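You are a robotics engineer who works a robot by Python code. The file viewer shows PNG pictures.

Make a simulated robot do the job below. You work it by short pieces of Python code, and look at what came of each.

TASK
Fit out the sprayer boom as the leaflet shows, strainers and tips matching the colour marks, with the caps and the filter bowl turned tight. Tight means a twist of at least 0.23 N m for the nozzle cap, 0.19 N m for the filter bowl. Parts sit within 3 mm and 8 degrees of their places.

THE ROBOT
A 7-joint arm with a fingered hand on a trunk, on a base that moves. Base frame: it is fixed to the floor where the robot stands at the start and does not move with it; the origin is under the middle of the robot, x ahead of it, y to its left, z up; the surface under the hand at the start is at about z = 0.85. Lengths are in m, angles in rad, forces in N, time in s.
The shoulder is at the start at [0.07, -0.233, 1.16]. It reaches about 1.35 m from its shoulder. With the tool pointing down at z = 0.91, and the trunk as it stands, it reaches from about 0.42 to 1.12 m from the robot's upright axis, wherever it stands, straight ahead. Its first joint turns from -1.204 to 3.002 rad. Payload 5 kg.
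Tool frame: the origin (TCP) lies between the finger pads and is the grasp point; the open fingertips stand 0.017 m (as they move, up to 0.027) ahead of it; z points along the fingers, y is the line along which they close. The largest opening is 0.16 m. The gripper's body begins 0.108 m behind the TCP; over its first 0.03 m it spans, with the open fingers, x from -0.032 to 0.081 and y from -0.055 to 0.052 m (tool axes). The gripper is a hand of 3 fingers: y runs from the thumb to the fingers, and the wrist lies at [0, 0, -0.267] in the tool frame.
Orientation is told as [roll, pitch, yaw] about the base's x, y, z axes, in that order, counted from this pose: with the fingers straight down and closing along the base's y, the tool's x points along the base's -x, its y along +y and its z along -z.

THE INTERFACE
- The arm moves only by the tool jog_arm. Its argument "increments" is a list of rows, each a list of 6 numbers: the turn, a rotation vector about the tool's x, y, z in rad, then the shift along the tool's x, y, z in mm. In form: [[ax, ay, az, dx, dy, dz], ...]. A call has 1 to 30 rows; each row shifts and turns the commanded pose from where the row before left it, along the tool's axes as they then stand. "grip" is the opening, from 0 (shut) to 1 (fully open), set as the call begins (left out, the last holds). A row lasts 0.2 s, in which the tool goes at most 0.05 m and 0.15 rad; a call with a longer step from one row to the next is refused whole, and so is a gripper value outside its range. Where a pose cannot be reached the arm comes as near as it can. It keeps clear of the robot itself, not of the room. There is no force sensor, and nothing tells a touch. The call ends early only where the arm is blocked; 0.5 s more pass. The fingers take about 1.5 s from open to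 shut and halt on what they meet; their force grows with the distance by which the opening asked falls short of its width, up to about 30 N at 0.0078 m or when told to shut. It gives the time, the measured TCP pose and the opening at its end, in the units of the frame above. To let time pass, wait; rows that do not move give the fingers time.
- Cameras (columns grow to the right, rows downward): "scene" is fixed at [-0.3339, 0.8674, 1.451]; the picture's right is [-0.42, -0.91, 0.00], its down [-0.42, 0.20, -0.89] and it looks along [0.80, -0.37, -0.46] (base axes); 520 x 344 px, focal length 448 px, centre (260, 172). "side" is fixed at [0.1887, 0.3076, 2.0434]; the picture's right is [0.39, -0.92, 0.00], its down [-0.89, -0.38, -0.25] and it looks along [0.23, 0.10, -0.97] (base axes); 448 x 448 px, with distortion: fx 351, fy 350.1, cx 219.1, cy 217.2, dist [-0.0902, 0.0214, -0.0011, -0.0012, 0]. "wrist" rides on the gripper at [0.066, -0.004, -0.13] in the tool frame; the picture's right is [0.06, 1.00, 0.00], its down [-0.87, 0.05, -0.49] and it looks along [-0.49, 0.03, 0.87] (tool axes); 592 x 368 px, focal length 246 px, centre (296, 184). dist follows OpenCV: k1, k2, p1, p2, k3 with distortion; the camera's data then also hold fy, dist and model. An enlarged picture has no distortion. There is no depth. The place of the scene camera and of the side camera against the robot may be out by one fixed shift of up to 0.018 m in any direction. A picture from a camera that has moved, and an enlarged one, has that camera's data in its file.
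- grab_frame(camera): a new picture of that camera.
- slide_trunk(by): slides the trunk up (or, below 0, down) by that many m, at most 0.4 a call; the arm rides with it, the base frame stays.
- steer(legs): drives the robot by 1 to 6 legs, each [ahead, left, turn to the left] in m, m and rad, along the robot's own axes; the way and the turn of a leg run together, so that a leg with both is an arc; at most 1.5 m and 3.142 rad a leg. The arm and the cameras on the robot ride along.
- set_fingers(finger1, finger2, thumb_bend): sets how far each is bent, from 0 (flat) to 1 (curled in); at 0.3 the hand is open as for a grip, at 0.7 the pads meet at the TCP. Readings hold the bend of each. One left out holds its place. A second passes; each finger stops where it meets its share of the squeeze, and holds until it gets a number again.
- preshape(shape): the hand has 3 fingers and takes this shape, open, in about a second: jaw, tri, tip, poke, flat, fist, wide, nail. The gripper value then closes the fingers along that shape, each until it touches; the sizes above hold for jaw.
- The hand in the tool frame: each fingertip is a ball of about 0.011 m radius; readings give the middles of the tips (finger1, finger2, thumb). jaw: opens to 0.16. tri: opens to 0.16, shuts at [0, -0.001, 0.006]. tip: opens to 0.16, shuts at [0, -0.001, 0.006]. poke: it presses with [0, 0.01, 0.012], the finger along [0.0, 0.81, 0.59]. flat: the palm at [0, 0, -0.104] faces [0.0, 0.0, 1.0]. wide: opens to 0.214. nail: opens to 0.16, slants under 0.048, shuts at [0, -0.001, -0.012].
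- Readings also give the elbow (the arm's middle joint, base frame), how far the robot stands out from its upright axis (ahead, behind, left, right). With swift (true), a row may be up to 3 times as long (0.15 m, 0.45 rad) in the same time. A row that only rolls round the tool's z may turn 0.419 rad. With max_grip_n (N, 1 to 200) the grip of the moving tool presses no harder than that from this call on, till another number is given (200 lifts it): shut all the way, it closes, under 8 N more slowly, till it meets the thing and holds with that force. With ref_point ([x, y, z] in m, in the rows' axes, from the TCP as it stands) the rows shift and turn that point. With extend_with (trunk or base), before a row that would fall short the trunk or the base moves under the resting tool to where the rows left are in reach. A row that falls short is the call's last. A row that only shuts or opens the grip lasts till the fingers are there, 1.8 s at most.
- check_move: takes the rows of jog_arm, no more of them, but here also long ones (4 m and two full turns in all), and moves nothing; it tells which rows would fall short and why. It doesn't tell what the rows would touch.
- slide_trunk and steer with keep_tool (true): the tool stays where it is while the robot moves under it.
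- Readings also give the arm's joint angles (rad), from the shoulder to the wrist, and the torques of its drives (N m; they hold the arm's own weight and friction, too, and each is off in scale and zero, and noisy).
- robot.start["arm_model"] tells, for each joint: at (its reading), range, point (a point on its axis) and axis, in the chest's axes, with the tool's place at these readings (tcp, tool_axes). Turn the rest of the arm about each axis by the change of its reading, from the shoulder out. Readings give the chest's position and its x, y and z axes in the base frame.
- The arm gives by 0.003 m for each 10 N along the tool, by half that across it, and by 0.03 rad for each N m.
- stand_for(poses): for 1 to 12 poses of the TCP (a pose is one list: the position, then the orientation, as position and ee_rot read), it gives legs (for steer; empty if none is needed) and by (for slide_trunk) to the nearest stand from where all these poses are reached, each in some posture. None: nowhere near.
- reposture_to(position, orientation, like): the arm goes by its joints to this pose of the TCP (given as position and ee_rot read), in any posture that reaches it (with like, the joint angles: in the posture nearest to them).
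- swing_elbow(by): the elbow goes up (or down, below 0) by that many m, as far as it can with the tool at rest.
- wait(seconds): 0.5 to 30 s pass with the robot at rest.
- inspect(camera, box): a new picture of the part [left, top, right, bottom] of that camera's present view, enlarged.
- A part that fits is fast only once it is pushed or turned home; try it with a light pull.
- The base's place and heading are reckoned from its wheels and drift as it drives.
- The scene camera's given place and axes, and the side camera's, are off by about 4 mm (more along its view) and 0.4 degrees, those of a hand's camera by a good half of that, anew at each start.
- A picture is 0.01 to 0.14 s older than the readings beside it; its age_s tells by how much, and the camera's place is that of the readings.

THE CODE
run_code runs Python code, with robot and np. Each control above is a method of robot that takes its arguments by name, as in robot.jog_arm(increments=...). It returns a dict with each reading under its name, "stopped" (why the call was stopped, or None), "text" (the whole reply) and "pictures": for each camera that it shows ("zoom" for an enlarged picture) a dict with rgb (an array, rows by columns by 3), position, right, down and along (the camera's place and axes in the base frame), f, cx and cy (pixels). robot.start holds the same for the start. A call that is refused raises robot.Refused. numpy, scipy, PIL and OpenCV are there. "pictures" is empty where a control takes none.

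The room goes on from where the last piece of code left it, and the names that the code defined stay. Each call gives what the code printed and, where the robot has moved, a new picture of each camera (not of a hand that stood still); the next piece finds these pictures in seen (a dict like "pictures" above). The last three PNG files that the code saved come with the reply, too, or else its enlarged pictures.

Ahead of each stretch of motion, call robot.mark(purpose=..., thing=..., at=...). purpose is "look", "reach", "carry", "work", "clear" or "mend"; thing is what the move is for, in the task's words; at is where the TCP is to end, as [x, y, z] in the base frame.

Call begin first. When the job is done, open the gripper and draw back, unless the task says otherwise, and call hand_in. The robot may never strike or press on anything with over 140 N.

Request:
begin()

```text
The code runs in /workdir/runs/start0.
time_s: 0.0
position: [0.5853, 0.0056, 1.1983]
ee_rot: [0.002, -0.001, 0.002]
width: 0.1597
shape: jaw
bend: [0.3, 0.3, 0.3]
fingertips: [[0.0148, 0.0898, 0.0072], [-0.0149, 0.0898, 0.0064], [-0.0004, -0.0918, 0.0051]]
joint angles: [2.384, 0.382, -1.714, 1.936, -1.461, 0.759, 1.539]
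joint torques: [36.47, -0.92, 15.99, -9.37, -0.1, -0.02, 0.01]
elbow: [0.4406, -0.4073, 1.5459]
trunk travel left (down, up): [-0.55, 0.39]
robot x, y, heading: [0.0005, -0.0007, 0.001]
stands out: [0.639, 0.28, 0.28, 0.489]
chest position: [0.0035, -0.0025, 1.1602]
chest axes: [[1.0, 0.0, -0.0038], [0.0, 1.0, 0.0025], [0.0038, -0.0025, 1.0]]
at 0 s; pictures: scene, wrist, side
```

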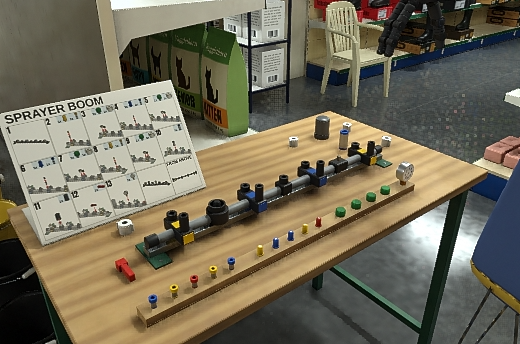

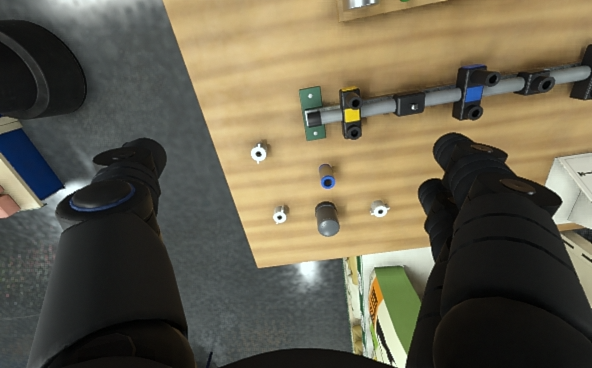

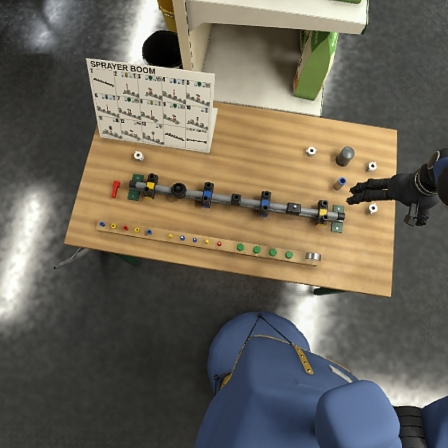

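```python
import numpy as np, cv2
from PIL import Image
print(robot.start.keys())
for k,v in robot.start.items():
    if k not in('pictures','text'): print(k,v)
for k,v in robot.start['pictures'].items():
    print(k,{a:b for a,b in v.items() if a!='rgb'})
r=robot.inspect(camera='scene',box=[0,80,215,250])
print(r['text'])
print({a:b for a,b in r['pictures']['zoom'].items() if a!='rgb'}, r['pictures']['zoom']['rgb'].shape)
r=robot.inspect(camera='side',box=[80,50,225,160])
```

```text
dict_keys(['stopped', 'text', 'time_s', 'position', 'ee_rot', 'width', 'shape', 'bend', 'fingertips', 'joint angles', 'joint torques', 'elbow', 'trunk travel left (down, up)', 'robot x, y, heading', 'stands out', 'chest position', 'chest axes', 'pictures', 'arm_model'])
stopped None
time_s 0.0
position [0.5853, 0.0056, 1.1983]
ee_rot [0.002, -0.001, 0.002]
width 0.1597
shape jaw
bend [0.3, 0.3, 0.3]
fingertips [[0.0148, 0.0898, 0.0072], [-0.0149, 0.0898, 0.0064], [-0.0004, -0.0918, 0.0051]]
joint angles [2.384, 0.382, -1.714, 1.936, -1.461, 0.759, 1.539]
joint torques [36.47, -0.92, 15.99, -9.37, -0.1, -0.02, 0.01]
elbow [0.4406, -0.4073, 1.5459]
trunk travel left (down, up) [-0.55, 0.39]
robot x, y, heading [0.0005, -0.0007, 0.001]
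stands out [0.639, 0.28, 0.28, 0.489]
chest position [0.0035, -0.0025, 1.1602]
chest axes [[1.0, 0.0, -0.0038], [0.0, 1.0, 0.0025], [0.0038, -0.0025, 1.0]]
arm_model {'at': [2.38412, 0.3824, -1.71426, 1.93522, -1.46014, 0.75904, 1.53973], 'range': [[-1.15192, 2.96706], [-0.40143, 2.56563], [-2.56563, 2.56563], [0.03491, 2.51327], [-1.46608, 1.46608], [-2.00713, 2.00713], [-3.00197, 3.00197]], 'point': [[0.0656, -0.1423, 0.0011], [0.0656, -0.2303, 0.0014], [0.1726, -0.2929, 0.1155], [0.4356, -0.4043, 0.3882], [0.5082, 0.0152, 0.379], [0.5735, 0.0129, 0.3111], [0.5739, 0.0127, 0.2561]], 'axis': [[0.0, -1.0, 0.0025], [0.7292, -0.0017, -0.6843], [0.6348, -0.3715, 0.6775], [-0.6852, 0.1345, 0.7158], [0.7204, -0.0197, 0.6933], [0.031, 0.9995, -0.0039], [0.0068, -0.0041, -1.0]], 'slides': [False, False, False, False, False, False, False], 'tcp': [0.5753, 0.0119, 0.0444], 'tool_axes': [[-1.0, -0.0001, -0.0068], [-0.0001, 1.0, -0.0041], [0.0068, -0.0041, -1.0]]}
scene {'position': array([-0.3339,  0.8674,  1.451 ]), 'right': array([-0.4232, -0.906 ,  0.    ]), 'down': array([-0.421 ,  0.1966, -0.8855]), 'along': array([ 0.8023, -0.3747, -0.4646]), 'f': 448.4, 'cx': 260.0, 'cy': 172.0, 'age_s': 0.119}
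wrist {'position': array([0.5175, 0.003 , 1.3286]), 'right': array([-0.0624,  0.9981,  0.001 ]), 'down': array([0.8694, 0.0539, 0.4911]), 'along': array([ 0.4901,  0.0315, -0.8711]), 'f': 245.5, 'cx': 296.0, 'cy': 184.0, 'age_s': 0.041}
side {'position': array([0.1887, 0.3076, 2.0434]), 'right': array([ 0.3884, -0.9215,  0.    ]), 'down': array([-0.8917, -0.3758, -0.2524]), 'along': array([ 0.2326,  0.098 , -0.9676]), 'f': 351.0, 'cx': 219.1, 'cy': 217.2, 'fy': 350.1, 'dist': array([-0.0902,  0.0214, -0.0011, -0.0012,  0.    ]), 'model': 'radial', 'age_s': 0.093}
2.02 times; it has an f, cx and cy of its own
{'position': array([-0.3339,  0.8674,  1.451 ]), 'right': array([-0.4232, -0.906 ,  0.    ]), 'down': array([-0.421 ,  0.1966, -0.8855]), 'along': array([ 0.8023, -0.3747, -0.4646]), 'f': 907.4, 'cx': 526.1, 'cy': 186.2, 'age_s': 0.119} (344, 520, 3)
at 0 s; pictures: 002_zoom.png, 003_zoom.png
```

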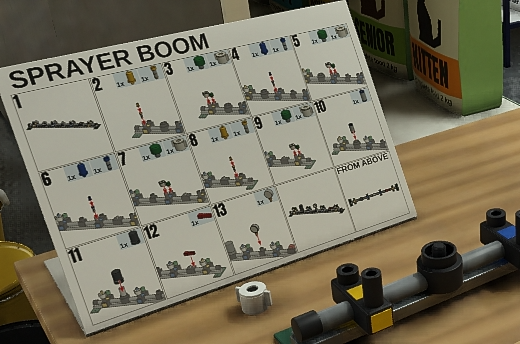

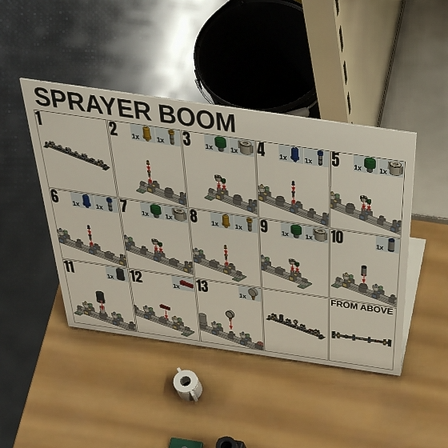

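```python
def zoom(cam,box):
    r=robot.inspect(camera=cam,box=box)
    return r['pictures']['zoom']
def save(img,name,scale=1):
    im=Image.fromarray(np.ascontiguousarray(img).astype(np.uint8))
    if scale!=1: im=im.resize((int(im.width*scale),int(im.height*scale)),Image.LANCZOS)
    im.save(name)
# build a mosaic at 6x
def mosaic(cam,x0,y0,nx,ny):
    W,H=(520,344) if cam=='scene' else (448,448) if cam=='side' else (592,368)
    w,h=W/6,H/6
    rows=[]
    for j in range(ny):
        row=[]
        for i in range(nx):
            z=zoom(cam,[x0+i*w,y0+j*h,x0+(i+1)*w,y0+(j+1)*h])
            row.append(z['rgb'])
        rows.append(np.hstack(row))
    return np.vstack(rows)
m=mosaic('scene',0,80,3,3)
print(m.shape)
save(m,'leaf_scene.png')
m2=mosaic('side',78,45,2,2)
save(m2,'leaf_side.png',1.5)
```

```text
(1032, 1560, 3)
at 0 s; pictures: leaf_scene.png, leaf_side.png
```

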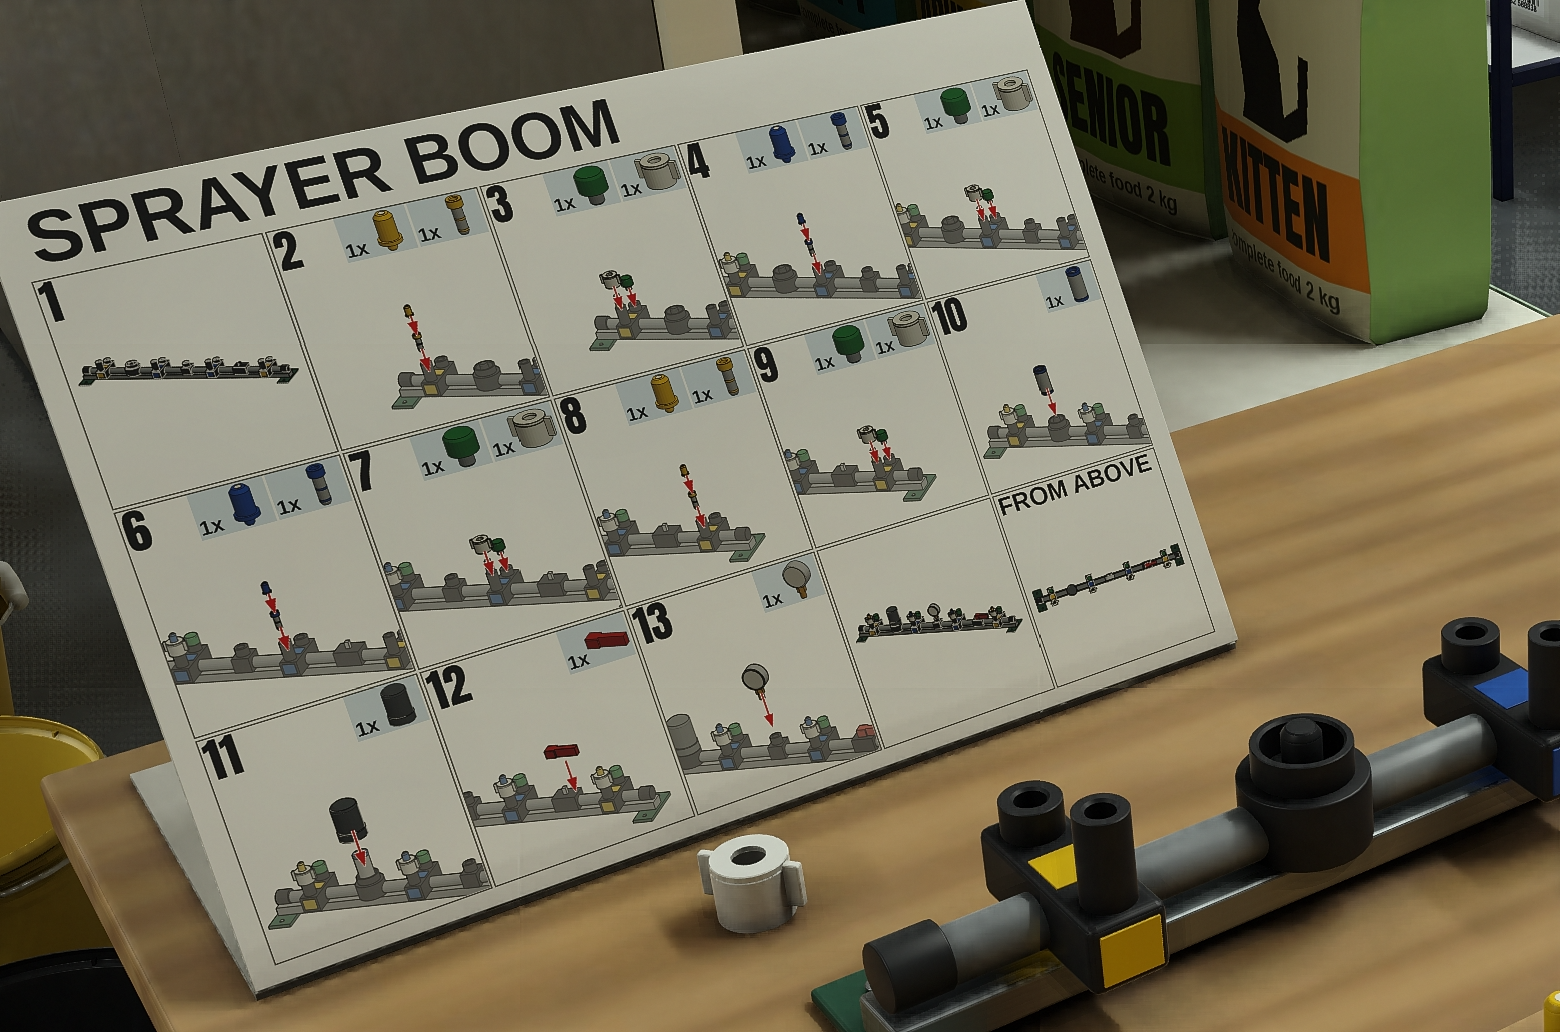

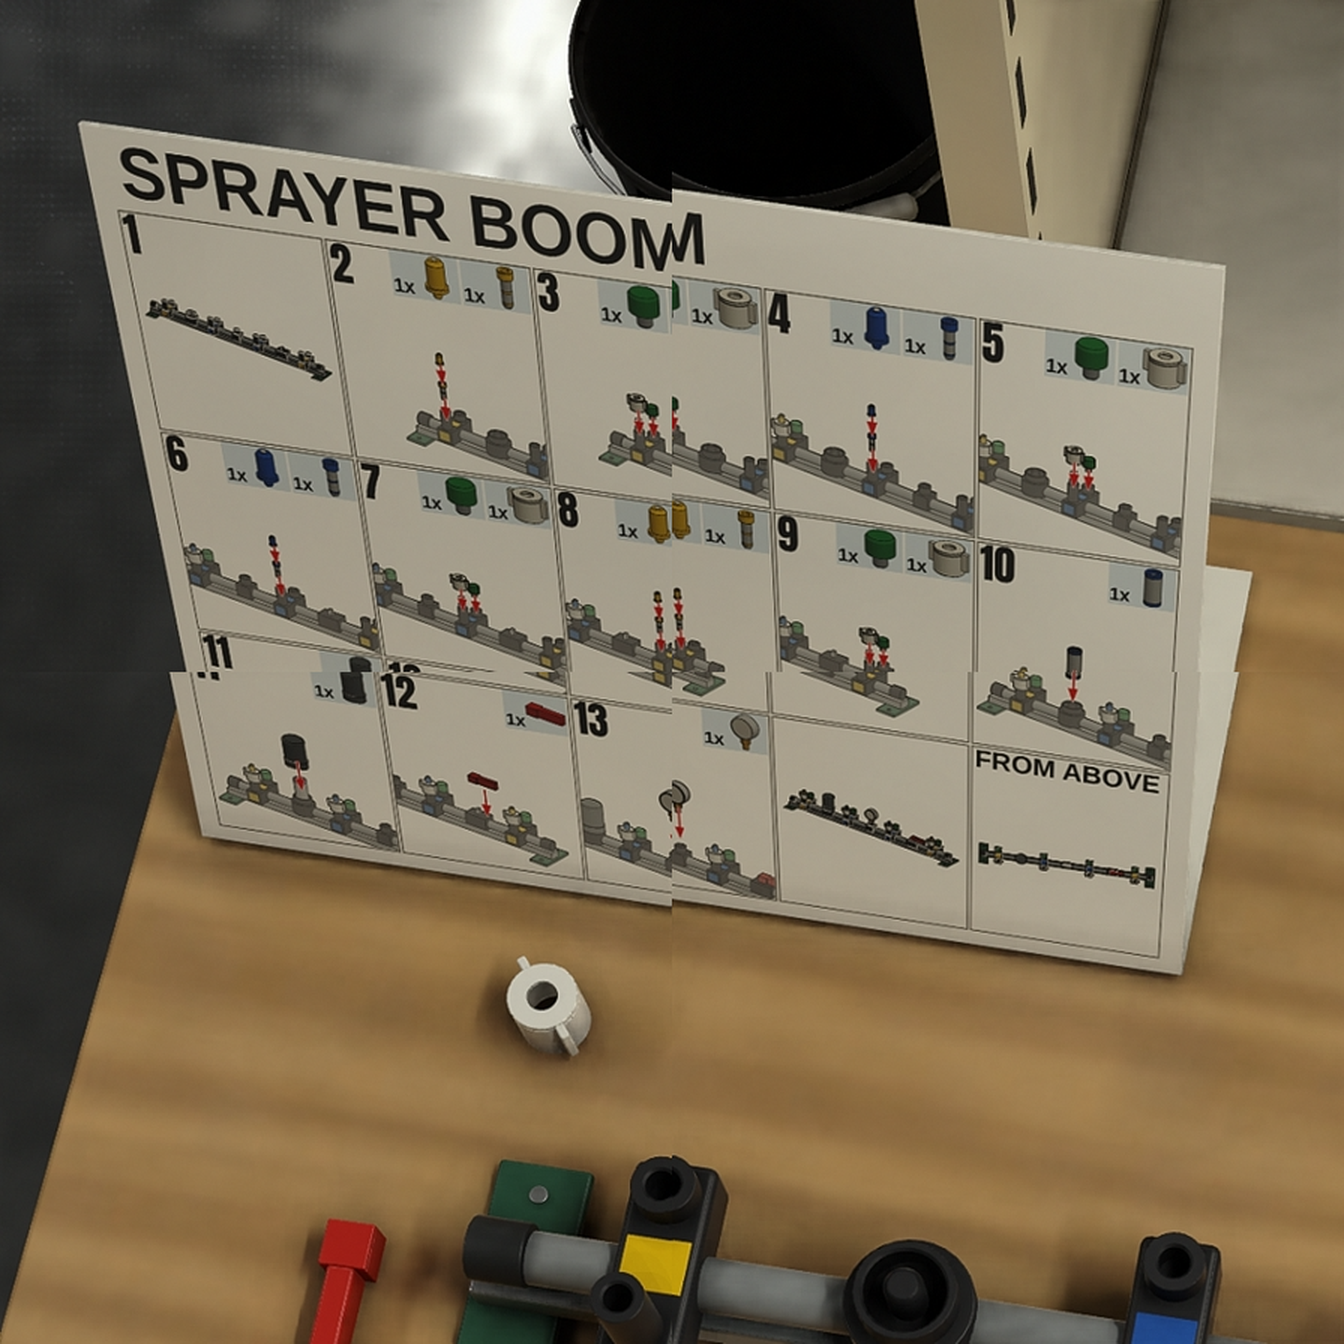

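```python
save(m[170:420,250:760],'a.png',3)
save(m[600:900,400:1050],'b.png',2.4)
save(m[420:700,820:1230],'c.png',3.6)
```

```text
at 0 s; pictures: a.png, b.png, c.png
```

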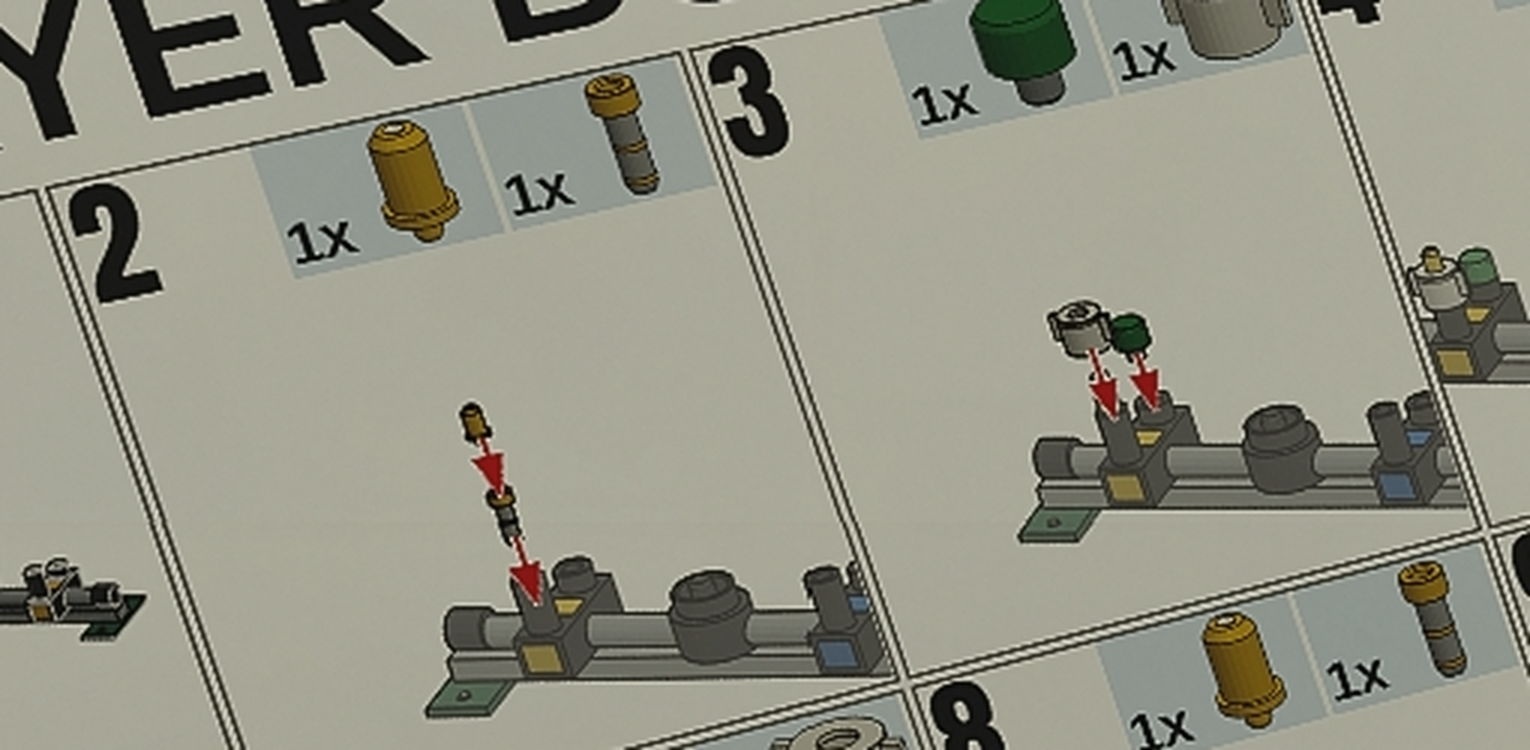

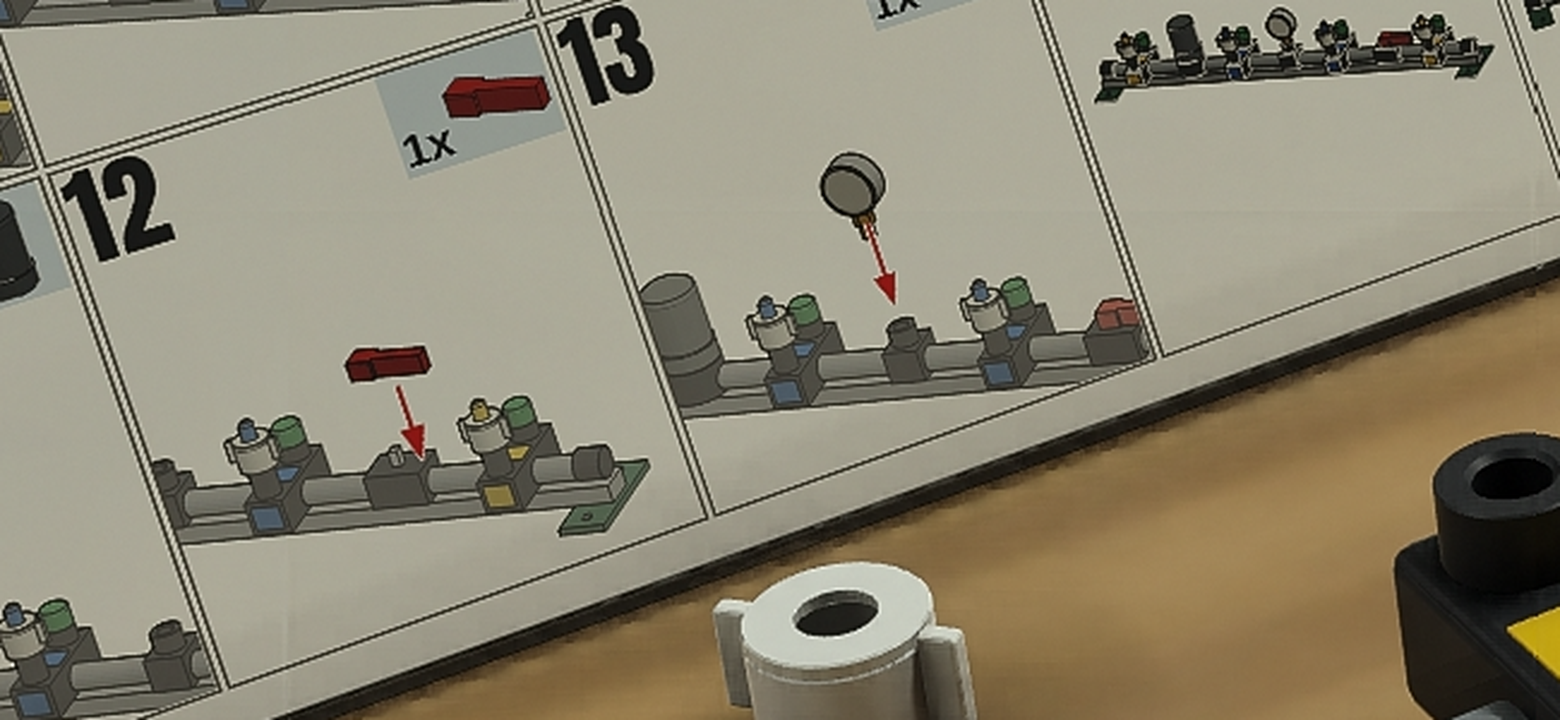

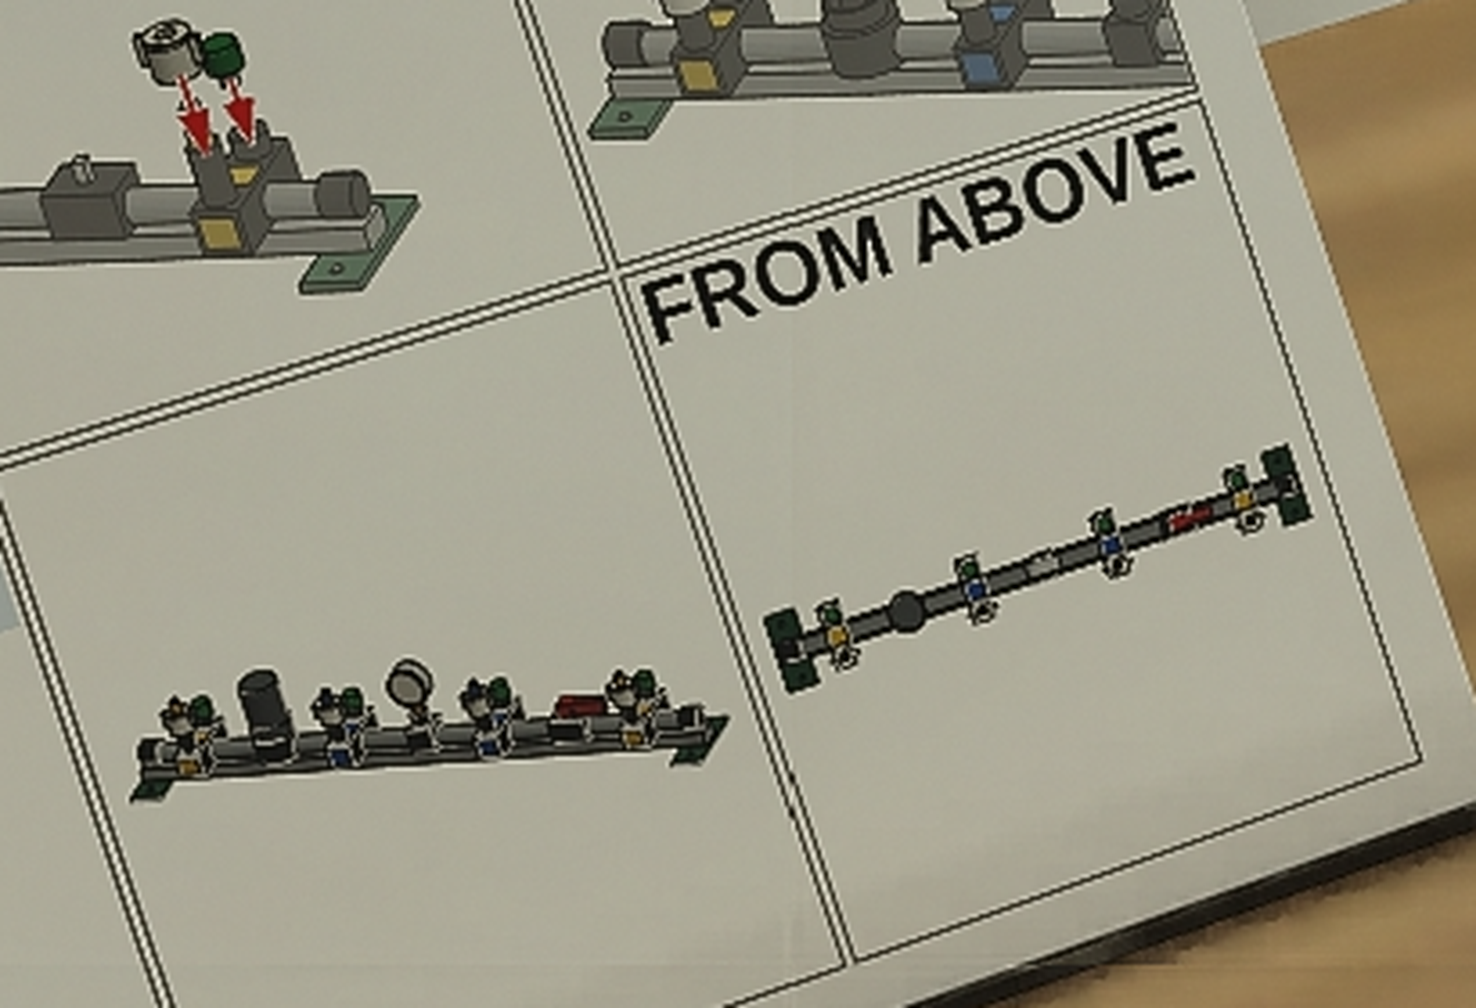

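```python
m3=mosaic('scene',100,172,2,3)
save(m3,'a.png',1.4)
m4=mosaic('scene',260,105,2,3)
save(m4,'b.png',1.4)
```

```text
at 0 s; pictures: a.png, b.png
```

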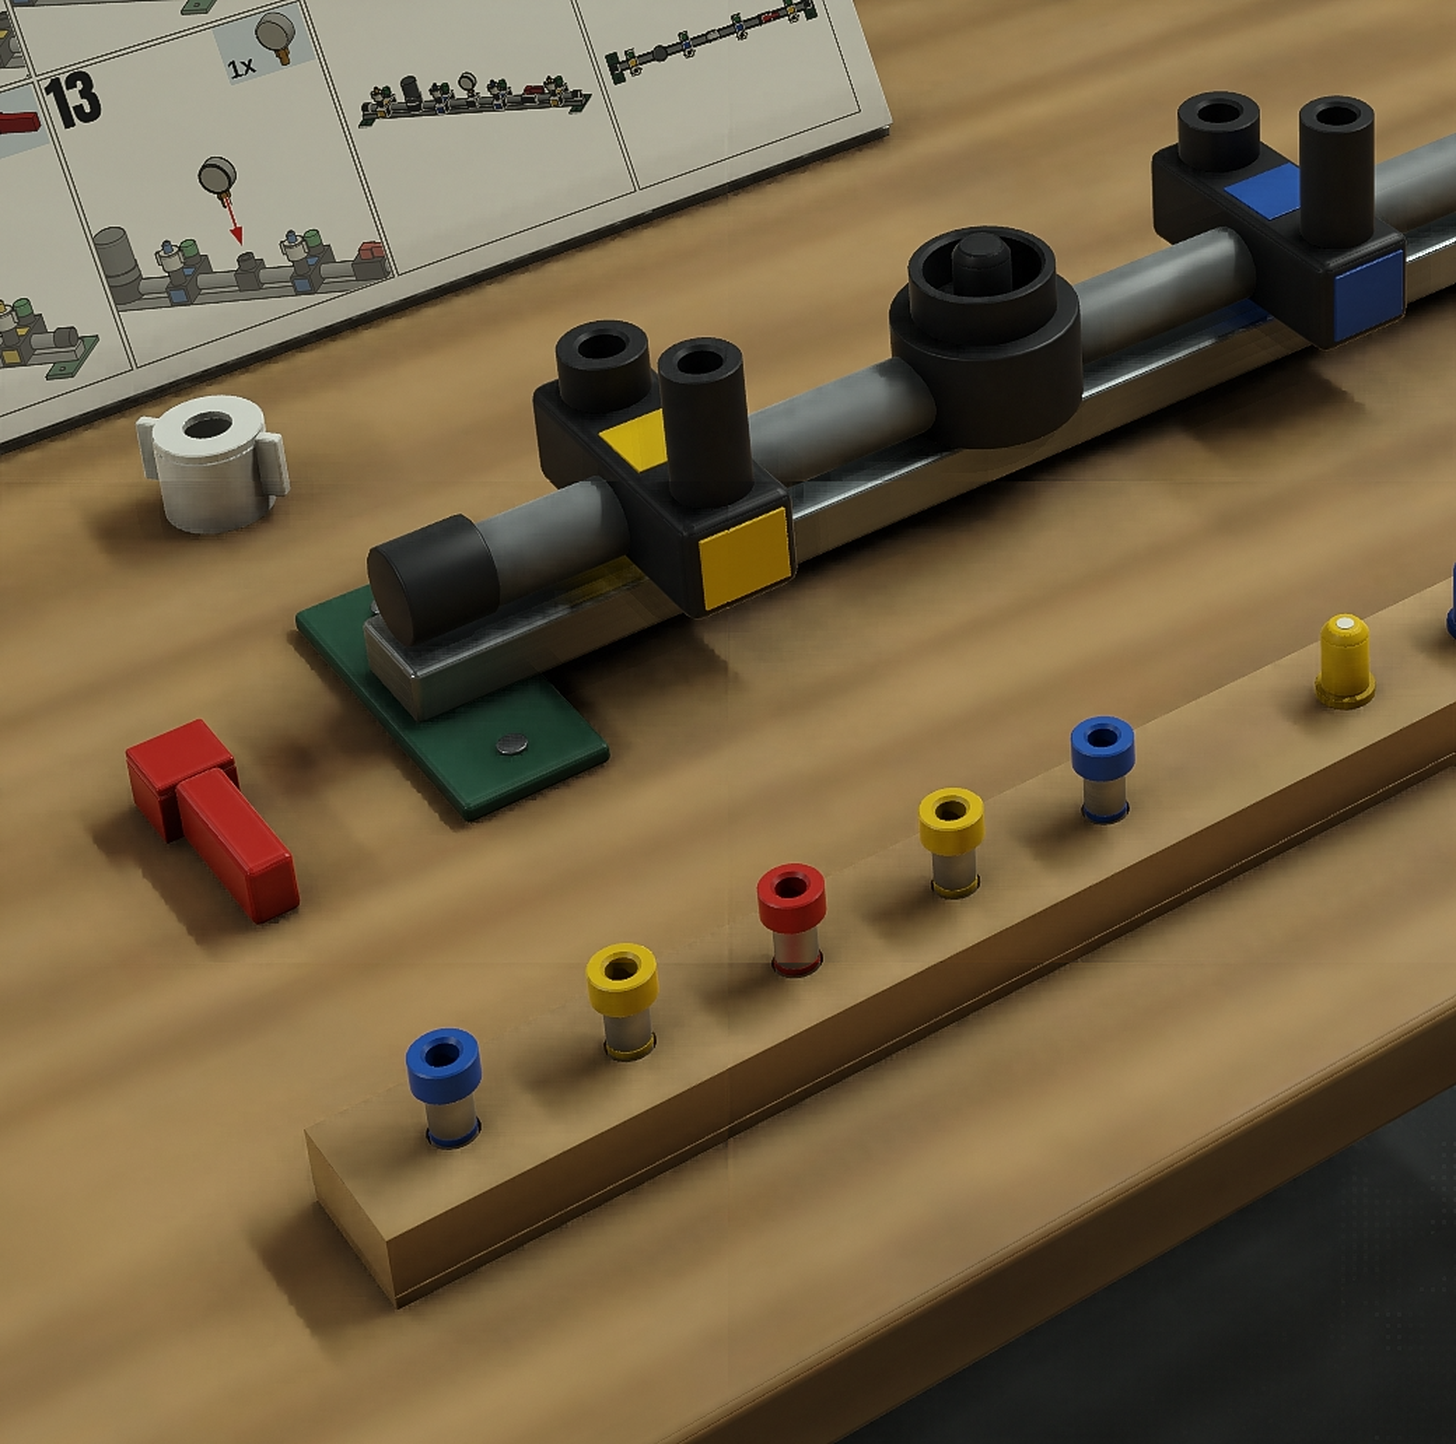

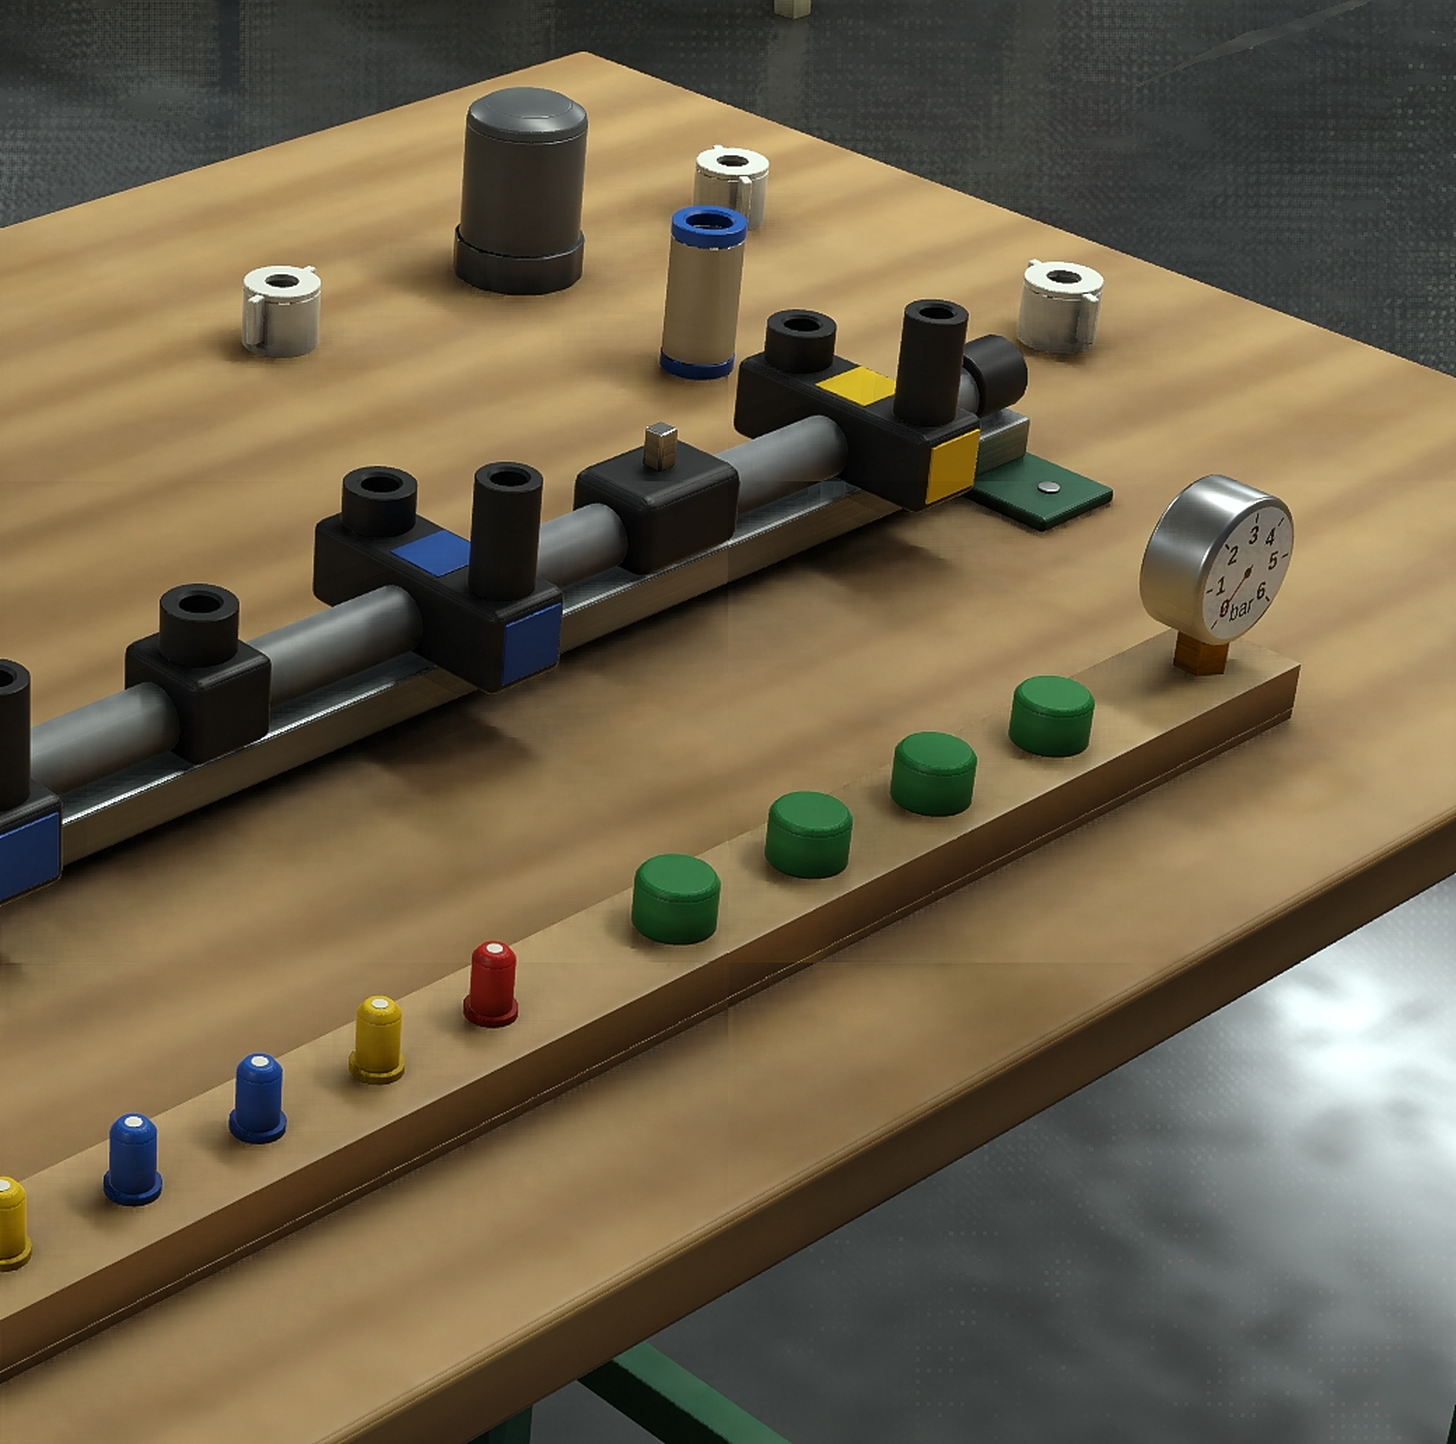

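```python
def proj(c,P):
    P=np.asarray(P,float)
    d=P-c['position']
    x=d@c['right'];y=d@c['down'];z=d@c['along']
    x=x/z;y=y/z
    fy=c.get('fy',c['f'])
    if 'dist' in c and c['dist'] is not None:
        k1,k2,p1,p2,k3=c['dist'];r2=x*x+y*y
        g=1+k1*r2+k2*r2*r2+k3*r2**3
        x,y=x*g+2*p1*x*y+p2*(r2+2*x*x), y*g+p1*(r2+2*y*y)+2*p2*x*y
    return np.stack([c['cx']+c['f']*x,c['cy']+fy*y],-1)
def ray(c,uv):
    fy=c.get('fy',c['f'])
    x=(uv[0]-c['cx'])/c['f'];y=(uv[1]-c['cy'])/fy
    if 'dist' in c and c['dist'] is not None:
        p=cv2.undistortPoints(np.array([[[x,y]]],float),np.eye(3),np.array(c['dist']))[0,0]
        x,y=p
    d=c['along']+x*c['right']+y*c['down']
    return d/np.linalg.norm(d)
def atz(c,uv,z):
    d=ray(c,uv);t=(z-c['position'][2])/d[2]
    return c['position']+t*d
def tri(obs):
    A=np.zeros((3,3));b=np.zeros(3)
    for c,uv in obs:
        d=ray(c,uv);M=np.eye(3)-np.outer(d,d);A+=M;b+=M@c['position']
    P=np.linalg.solve(A,b)
    return P,[np.linalg.norm(np.cross(P-c['position'],ray(c,uv))) for c,uv in obs]
def info(c): return {a:b for a,b in c.items() if a!='rgb'}
SZ=[]
for b in [[92,145,167,220],[160,165,235,240],[225,170,300,245],[285,175,360,250],[305,135,380,210],[92,195,167,270],[160,205,235,280],[250,205,325,280]]:
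    SZ.append(zoom('side',b))
for z in SZ: print(info(z))
save(np.vstack([np.hstack([z['rgb'] for z in SZ[:2]]),np.hstack([z['rgb'] for z in SZ[2:4]])]),'a.png',1.5)
save(np.vstack([np.hstack([z['rgb'] for z in SZ[4:6]]),np.hstack([z['rgb'] for z in SZ[6:8]])]),'b.png',1.5)
mw=mosaic('wrist',240,55,2,3)
save(mw,'c.png',1.2)
```

```text
{'position': array([0.1887, 0.3076, 2.0434]), 'right': array([ 0.3884, -0.9215,  0.    ]), 'down': array([-0.8917, -0.3758, -0.2524]), 'along': array([ 0.2326,  0.098 , -0.9676]), 'f': 2051.6, 'cx': 752.9, 'cy': 429.7, 'age_s': 0.093}
{'position': array([0.1887, 0.3076, 2.0434]), 'right': array([ 0.3884, -0.9215,  0.    ]), 'down': array([-0.8917, -0.3758, -0.2524]), 'along': array([ 0.2326,  0.098 , -0.9676]), 'f': 2083.4, 'cx': 352.5, 'cy': 311.8, 'age_s': 0.093}
{'position': array([0.1887, 0.3076, 2.0434]), 'right': array([ 0.3884, -0.9215,  0.    ]), 'down': array([-0.8917, -0.3758, -0.2524]), 'along': array([ 0.2326,  0.098 , -0.9676]), 'f': 2078.5, 'cx': -34.6, 'cy': 281.7, 'age_s': 0.093}
{'position': array([0.1887, 0.3076, 2.0434]), 'right': array([ 0.3884, -0.9215,  0.    ]), 'down': array([-0.8917, -0.3758, -0.2524]), 'along': array([ 0.2326,  0.098 , -0.9676]), 'f': 2037.2, 'cx': -384.2, 'cy': 251.4, 'age_s': 0.093}
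{'position': array([0.1887, 0.3076, 2.0434]), 'right': array([ 0.3884, -0.9215,  0.    ]), 'down': array([-0.8917, -0.3758, -0.2524]), 'along': array([ 0.2326,  0.098 , -0.9676]), 'f': 2002.1, 'cx': -493.4, 'cy': 484.9, 'age_s': 0.093}
{'position': array([0.1887, 0.3076, 2.0434]), 'right': array([ 0.3884, -0.9215,  0.    ]), 'down': array([-0.8917, -0.3758, -0.2524]), 'along': array([ 0.2326,  0.098 , -0.9676]), 'f': 2054.0, 'cx': 753.3, 'cy': 132.5, 'age_s': 0.093}
{'position': array([0.1887, 0.3076, 2.0434]), 'right': array([ 0.3884, -0.9215,  0.    ]), 'down': array([-0.8917, -0.3758, -0.2524]), 'along': array([ 0.2326,  0.098 , -0.9676]), 'f': 2081.0, 'cx': 352.6, 'cy': 72.7, 'age_s': 0.093}
{'position': array([0.1887, 0.3076, 2.0434]), 'right': array([ 0.3884, -0.9215,  0.    ]), 'down': array([-0.8917, -0.3758, -0.2524]), 'along': array([ 0.2326,  0.098 , -0.9676]), 'f': 2061.3, 'cx': -181.9, 'cy': 72.5, 'age_s': 0.093}
at 0 s; pictures: a.png, b.png, c.png
```

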